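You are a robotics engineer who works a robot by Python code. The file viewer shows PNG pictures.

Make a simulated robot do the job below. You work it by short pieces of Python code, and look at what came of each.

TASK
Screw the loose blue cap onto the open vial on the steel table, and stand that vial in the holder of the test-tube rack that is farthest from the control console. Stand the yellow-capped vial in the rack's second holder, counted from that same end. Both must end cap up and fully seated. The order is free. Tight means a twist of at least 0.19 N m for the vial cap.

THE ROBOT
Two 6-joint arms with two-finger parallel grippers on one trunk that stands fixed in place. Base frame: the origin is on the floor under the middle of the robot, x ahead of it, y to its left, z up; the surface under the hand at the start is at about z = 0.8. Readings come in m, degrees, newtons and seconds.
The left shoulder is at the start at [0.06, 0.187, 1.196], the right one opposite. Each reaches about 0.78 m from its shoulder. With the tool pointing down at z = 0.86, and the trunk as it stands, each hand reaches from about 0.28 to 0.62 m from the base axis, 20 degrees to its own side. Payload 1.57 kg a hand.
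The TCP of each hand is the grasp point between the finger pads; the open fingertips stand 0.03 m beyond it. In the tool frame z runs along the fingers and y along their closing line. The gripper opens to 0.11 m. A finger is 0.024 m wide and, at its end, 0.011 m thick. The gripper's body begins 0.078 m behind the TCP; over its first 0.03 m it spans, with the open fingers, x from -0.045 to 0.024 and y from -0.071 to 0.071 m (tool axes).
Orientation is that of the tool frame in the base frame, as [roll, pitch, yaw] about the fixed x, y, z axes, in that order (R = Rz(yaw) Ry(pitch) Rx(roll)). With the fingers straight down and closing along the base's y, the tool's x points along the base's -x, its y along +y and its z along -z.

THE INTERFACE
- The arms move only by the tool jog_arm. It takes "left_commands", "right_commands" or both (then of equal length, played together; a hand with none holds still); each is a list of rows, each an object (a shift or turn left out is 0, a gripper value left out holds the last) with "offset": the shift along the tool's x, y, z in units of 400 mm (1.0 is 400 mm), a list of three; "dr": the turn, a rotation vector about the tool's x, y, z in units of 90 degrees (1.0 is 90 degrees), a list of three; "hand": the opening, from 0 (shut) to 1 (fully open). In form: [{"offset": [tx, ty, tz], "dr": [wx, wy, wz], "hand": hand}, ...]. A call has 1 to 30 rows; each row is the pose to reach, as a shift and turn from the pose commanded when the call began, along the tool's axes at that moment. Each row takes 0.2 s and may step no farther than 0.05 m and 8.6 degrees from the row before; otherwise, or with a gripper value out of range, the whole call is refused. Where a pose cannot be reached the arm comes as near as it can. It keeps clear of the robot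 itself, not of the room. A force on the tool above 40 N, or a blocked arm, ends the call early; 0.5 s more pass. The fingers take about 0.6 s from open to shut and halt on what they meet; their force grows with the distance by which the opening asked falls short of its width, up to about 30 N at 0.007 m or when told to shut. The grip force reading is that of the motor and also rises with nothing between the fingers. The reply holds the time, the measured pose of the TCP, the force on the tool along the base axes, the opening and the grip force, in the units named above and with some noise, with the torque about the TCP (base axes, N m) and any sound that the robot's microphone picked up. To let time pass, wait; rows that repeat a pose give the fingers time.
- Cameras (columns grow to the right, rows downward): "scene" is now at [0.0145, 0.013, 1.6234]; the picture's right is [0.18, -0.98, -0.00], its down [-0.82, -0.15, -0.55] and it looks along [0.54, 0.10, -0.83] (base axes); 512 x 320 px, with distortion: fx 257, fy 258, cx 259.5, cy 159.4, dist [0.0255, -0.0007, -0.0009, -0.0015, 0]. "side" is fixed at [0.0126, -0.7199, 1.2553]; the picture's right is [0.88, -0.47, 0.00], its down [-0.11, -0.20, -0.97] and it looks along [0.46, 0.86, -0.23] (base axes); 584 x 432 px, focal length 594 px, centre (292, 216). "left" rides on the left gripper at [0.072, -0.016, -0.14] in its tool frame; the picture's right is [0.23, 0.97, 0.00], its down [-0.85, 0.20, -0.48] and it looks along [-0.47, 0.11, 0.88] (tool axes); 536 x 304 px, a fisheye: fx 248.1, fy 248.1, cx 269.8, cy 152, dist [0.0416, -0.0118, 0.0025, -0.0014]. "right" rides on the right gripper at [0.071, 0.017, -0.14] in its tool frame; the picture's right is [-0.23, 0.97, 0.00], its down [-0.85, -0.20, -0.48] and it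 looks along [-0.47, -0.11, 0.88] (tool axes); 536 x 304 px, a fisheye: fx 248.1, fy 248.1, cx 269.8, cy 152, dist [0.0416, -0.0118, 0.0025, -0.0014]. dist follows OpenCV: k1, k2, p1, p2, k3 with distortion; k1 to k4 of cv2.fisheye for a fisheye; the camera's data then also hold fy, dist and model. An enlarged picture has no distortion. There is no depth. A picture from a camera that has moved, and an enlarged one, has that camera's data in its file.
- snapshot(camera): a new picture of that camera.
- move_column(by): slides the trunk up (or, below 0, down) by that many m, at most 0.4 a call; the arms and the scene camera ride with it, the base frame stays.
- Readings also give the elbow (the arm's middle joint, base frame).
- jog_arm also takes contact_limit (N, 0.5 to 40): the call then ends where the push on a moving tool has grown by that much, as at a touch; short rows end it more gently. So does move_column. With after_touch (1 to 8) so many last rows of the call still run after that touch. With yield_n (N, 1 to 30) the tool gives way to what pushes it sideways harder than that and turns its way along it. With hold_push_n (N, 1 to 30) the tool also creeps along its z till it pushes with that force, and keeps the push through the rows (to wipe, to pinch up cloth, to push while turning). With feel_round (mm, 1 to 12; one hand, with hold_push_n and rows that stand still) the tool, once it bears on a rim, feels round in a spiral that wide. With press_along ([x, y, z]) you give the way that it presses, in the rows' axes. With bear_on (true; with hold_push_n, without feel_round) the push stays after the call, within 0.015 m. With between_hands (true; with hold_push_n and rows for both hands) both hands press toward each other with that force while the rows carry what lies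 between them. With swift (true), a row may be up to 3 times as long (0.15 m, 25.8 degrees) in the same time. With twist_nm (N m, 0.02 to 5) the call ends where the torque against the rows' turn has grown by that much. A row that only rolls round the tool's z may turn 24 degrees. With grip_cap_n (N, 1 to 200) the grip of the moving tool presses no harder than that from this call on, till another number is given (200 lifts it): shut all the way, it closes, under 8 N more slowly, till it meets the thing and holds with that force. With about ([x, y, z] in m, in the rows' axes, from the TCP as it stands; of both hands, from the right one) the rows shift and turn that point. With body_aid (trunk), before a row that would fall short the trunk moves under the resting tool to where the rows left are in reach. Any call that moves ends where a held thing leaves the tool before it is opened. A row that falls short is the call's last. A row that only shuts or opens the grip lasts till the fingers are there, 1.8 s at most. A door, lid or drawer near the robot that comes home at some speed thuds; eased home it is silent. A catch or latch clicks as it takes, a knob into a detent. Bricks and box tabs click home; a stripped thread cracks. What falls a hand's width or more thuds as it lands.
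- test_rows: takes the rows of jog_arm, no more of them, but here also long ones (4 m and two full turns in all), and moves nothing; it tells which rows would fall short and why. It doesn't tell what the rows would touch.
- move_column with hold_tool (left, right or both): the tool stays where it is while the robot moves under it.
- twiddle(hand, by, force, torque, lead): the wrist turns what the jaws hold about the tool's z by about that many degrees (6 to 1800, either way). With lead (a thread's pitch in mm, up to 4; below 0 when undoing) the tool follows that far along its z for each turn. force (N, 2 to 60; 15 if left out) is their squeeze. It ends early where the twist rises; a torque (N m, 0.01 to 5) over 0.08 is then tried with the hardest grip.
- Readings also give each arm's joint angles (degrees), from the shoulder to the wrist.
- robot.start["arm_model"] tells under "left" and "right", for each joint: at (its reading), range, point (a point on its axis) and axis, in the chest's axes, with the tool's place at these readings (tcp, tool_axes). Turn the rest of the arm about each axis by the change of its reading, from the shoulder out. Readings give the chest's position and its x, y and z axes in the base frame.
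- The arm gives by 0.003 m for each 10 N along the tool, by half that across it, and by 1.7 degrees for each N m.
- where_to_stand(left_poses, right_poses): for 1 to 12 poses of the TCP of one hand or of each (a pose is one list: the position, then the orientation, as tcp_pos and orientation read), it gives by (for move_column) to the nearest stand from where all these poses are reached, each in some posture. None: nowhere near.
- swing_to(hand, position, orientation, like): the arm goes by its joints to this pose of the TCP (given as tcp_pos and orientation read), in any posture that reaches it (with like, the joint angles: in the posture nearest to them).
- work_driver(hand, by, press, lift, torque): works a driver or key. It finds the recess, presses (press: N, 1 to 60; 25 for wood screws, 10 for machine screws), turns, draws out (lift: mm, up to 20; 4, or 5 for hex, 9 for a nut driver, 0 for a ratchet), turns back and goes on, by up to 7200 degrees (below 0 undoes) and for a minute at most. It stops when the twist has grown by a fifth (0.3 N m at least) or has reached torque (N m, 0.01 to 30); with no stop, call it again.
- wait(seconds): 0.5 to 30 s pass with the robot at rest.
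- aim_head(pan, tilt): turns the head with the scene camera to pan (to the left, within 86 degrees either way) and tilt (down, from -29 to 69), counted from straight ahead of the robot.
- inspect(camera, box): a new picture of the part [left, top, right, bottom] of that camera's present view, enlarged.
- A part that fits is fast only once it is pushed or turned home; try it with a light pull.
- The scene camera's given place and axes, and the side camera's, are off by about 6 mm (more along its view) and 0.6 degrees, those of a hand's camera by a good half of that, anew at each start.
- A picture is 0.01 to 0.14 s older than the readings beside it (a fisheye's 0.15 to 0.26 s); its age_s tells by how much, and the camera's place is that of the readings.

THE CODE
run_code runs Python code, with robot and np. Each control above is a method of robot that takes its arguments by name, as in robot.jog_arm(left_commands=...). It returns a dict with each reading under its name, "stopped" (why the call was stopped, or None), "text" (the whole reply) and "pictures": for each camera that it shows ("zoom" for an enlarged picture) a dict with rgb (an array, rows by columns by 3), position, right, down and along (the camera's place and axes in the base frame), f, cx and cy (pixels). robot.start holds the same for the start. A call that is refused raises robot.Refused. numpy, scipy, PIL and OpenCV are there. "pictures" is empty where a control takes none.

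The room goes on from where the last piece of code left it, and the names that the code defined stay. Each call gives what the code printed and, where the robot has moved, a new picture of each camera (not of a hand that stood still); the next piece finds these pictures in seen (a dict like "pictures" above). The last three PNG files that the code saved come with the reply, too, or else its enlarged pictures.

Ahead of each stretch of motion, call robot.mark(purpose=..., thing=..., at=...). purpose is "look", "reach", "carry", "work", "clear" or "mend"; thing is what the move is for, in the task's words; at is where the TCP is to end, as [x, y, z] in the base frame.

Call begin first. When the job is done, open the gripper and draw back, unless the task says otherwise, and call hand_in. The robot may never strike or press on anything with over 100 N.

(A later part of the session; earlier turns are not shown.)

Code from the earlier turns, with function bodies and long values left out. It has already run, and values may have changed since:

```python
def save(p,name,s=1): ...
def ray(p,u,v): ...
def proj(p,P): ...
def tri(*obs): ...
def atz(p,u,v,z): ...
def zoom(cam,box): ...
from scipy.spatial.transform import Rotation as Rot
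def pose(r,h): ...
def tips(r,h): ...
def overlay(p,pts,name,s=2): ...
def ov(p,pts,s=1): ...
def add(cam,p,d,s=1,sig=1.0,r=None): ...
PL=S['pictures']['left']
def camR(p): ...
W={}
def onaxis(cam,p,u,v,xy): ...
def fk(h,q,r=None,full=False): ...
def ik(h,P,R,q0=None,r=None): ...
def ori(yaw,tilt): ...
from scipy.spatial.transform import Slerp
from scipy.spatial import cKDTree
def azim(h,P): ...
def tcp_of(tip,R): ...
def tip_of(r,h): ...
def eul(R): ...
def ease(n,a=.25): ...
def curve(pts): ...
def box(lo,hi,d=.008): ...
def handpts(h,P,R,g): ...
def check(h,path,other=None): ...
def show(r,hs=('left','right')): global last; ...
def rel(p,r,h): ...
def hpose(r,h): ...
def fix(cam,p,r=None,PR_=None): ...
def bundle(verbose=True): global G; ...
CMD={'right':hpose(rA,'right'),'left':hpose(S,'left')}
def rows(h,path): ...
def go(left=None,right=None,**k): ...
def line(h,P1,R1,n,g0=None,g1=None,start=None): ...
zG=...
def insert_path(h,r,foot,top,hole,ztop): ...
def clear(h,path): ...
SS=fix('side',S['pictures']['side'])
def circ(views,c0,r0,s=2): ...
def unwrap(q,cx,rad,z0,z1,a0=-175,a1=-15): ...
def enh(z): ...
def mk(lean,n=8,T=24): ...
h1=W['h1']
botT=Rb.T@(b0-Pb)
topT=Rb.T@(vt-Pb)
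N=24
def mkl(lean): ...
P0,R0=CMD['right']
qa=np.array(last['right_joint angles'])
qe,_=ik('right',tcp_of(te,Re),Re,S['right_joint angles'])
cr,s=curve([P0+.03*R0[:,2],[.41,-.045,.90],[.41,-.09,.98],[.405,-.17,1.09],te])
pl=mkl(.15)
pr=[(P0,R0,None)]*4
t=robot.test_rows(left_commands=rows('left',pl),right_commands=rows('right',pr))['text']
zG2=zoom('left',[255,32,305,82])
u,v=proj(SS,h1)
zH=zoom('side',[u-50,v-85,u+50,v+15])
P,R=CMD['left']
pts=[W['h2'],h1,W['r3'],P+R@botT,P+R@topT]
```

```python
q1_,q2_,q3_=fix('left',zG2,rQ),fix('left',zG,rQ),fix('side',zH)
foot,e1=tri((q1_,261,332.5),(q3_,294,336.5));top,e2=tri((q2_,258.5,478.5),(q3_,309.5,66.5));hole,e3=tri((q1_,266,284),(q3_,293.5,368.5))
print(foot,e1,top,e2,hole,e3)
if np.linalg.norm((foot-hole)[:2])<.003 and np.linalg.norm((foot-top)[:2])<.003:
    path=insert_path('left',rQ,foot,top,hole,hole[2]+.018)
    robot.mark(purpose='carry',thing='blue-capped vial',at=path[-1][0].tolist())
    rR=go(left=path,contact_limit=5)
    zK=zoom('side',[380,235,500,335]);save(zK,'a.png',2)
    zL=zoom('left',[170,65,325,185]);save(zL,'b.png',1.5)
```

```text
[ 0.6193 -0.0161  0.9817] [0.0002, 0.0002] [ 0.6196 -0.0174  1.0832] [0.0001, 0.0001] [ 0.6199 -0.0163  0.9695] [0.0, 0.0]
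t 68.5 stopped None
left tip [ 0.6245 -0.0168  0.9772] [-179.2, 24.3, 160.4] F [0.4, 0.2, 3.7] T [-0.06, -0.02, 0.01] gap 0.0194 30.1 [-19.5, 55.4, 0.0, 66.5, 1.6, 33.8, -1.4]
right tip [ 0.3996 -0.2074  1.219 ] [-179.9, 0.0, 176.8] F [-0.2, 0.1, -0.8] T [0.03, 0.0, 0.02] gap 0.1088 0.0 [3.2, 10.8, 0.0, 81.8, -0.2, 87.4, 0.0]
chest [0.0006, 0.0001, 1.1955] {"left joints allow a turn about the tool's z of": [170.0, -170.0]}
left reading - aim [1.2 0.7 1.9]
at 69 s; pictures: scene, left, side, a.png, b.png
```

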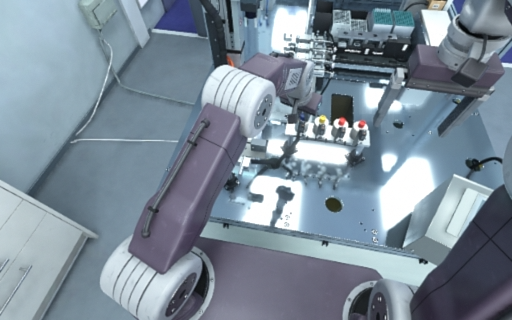

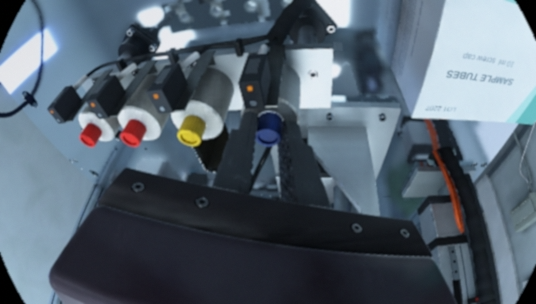

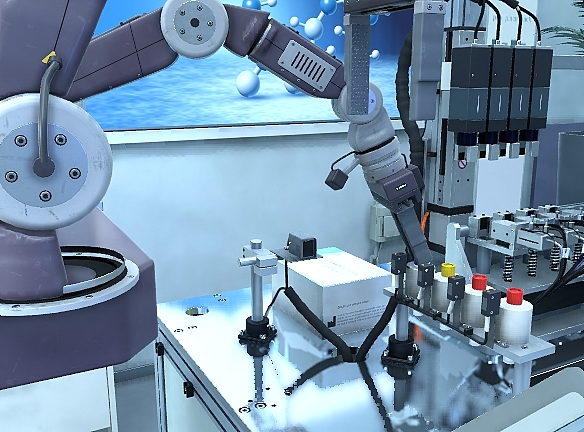

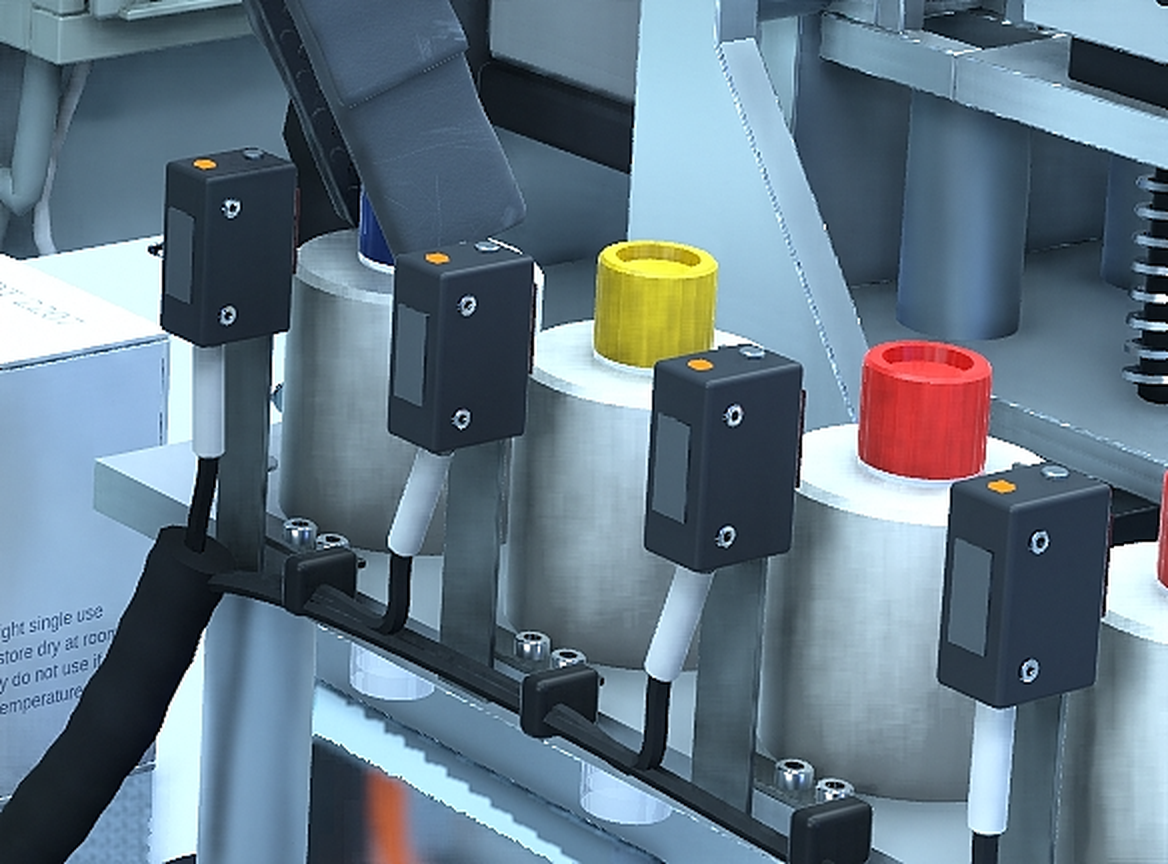

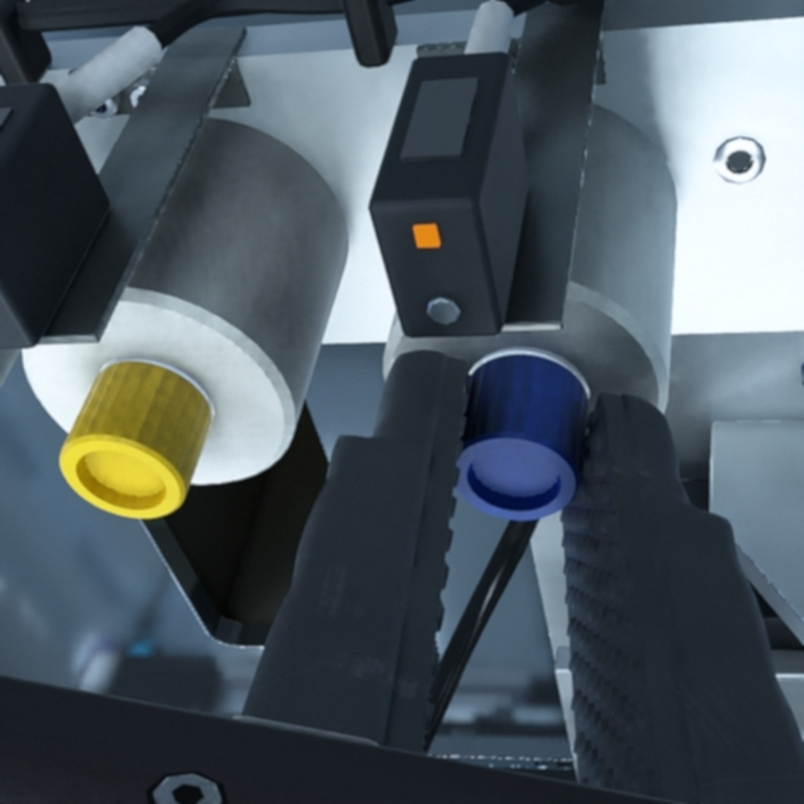

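```python
P0,R0=CMD['left'];t0=P0+.03*R0[:,2]
c,s=curve([t0,t0+[-.003,.001,.04],[.585,.0,1.085],[.47,.1,1.16]])
Re=ori(-12,8);sl=Slerp([0,1],Rot.from_matrix([R0,Re]))
pl=[(P0,R0,.034)]
for u in ease(12):
    R=sl(min(u,1)).as_matrix();pl.append((tcp_of(c(u),R),R,.034+.076*np.clip((u-.25)/.7,0,1)))
clear('left',pl)
t=robot.test_rows(left_commands=rows('left',pl))['text'];print(t)
if 'every row' in t:
    robot.mark(purpose='clear',thing='blue-capped vial',at=pl[-1][0].tolist())
    rS=go(left=pl)
    zK=zoom('side',[380,235,560,370]);zL=zoom('scene',[280,100,380,170])
    pts=[np.r_[W[n][:2],W['r3'][2]] for n in ('h1','h2','r3','r4')]
    save(ov(fix('side',zK),pts,2),'a.png');save(ov(fix('scene',zL),pts,2),'b.png')
```

```text
left {'rack': (np.float64(0.0), 1), 'table': (np.float64(0.17), 0), 'console': (np.float64(0.392), 0), 'vial': (np.float64(0.186), 0), 'post': (np.float64(0.075), 0)}
every row is in reach
t 72.3 stopped None
left tip [0.4699 0.1015 1.1588] [-179.9, 8.1, 168.1] F [-0.1, 0.1, 0.9] T [0.01, 0.02, 0.01] gap 0.1101 0.0 [-11.9, 19.4, 0.0, 83.6, 0.1, 68.8, -0.1]
right tip [ 0.4003 -0.207   1.2188] [-179.9, 0.0, 176.9] F [-0.7, -0.7, 1.0] T [-0.01, -0.02, -0.02] gap 0.1088 0.0 [3.2, 10.9, 0.0, 81.6, -0.2, 87.5, 0.0]
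chest [0.0007, 0.0004, 1.1954] {"left joints allow a turn about the tool's z of": [170.0, -170.0]}
left reading - aim [-0.1  1.5 -1.2]
at 72 s; pictures: scene, left, side, a.png, b.png
```

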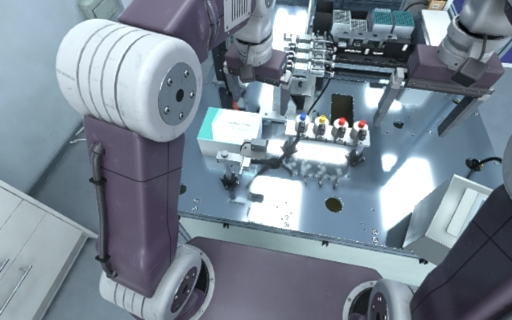

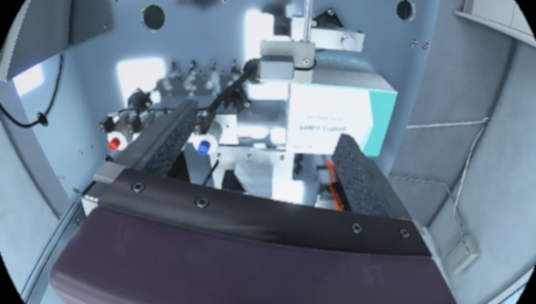

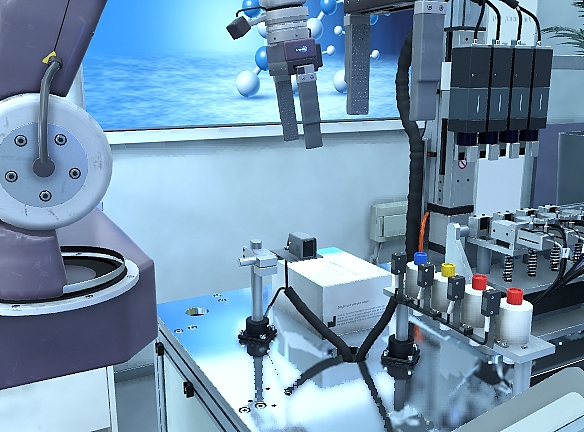

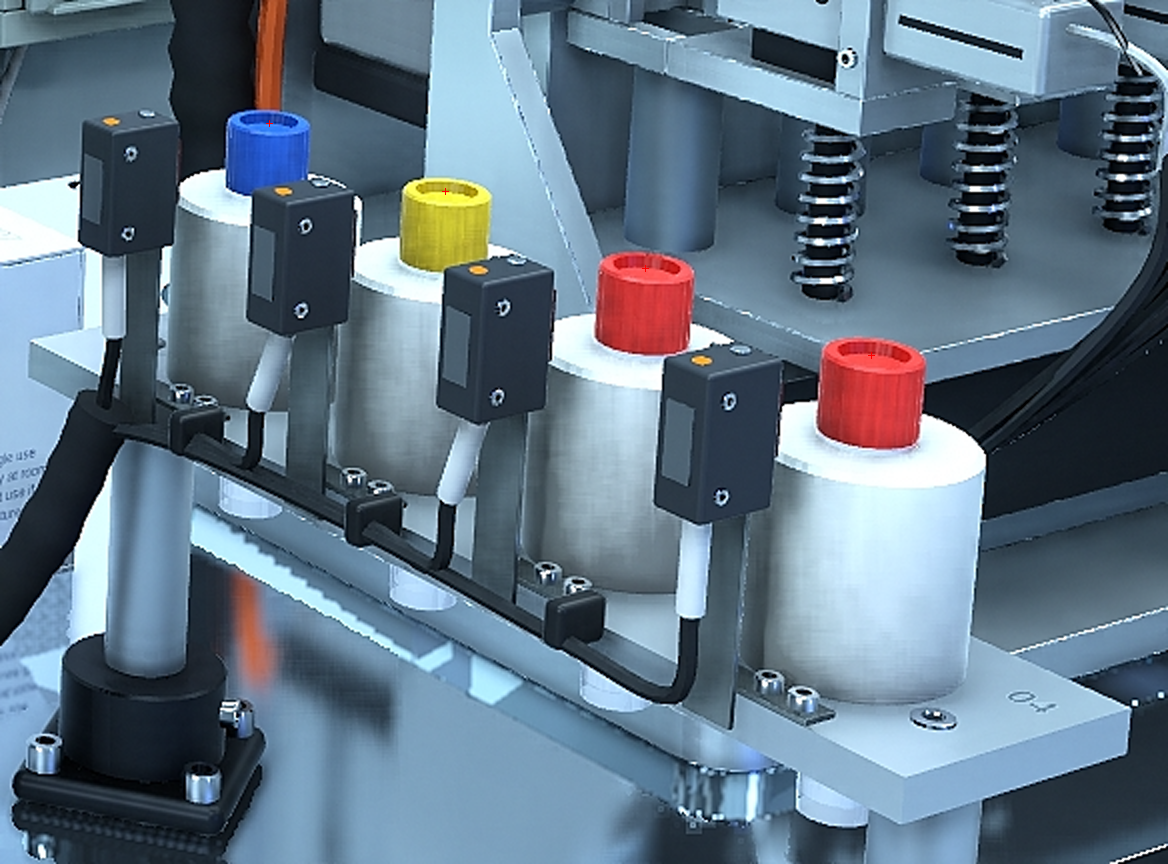

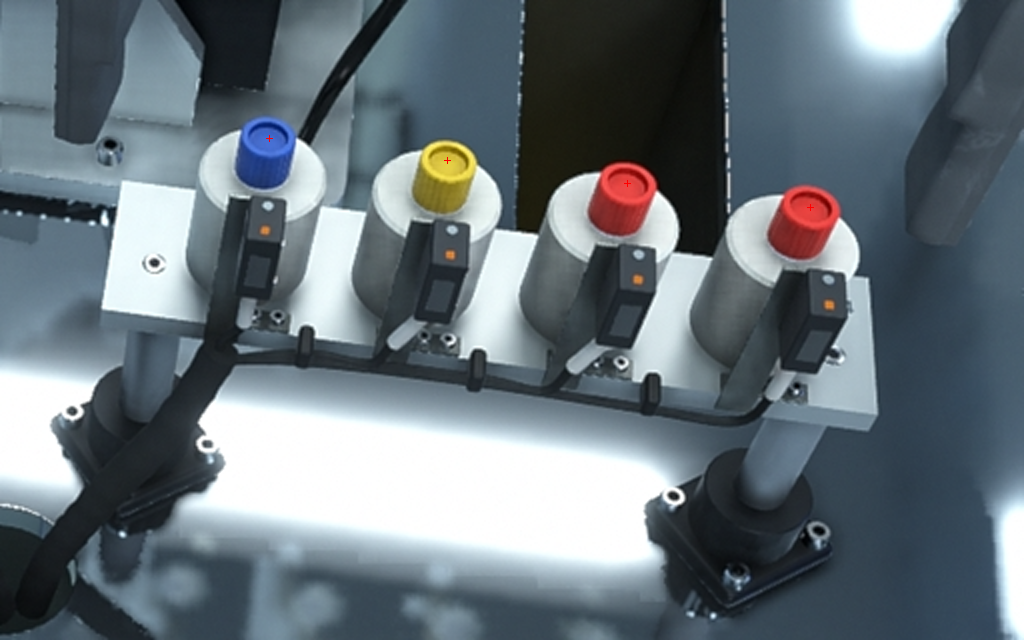

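Request:
hand_in()

```text
Handed in.
```

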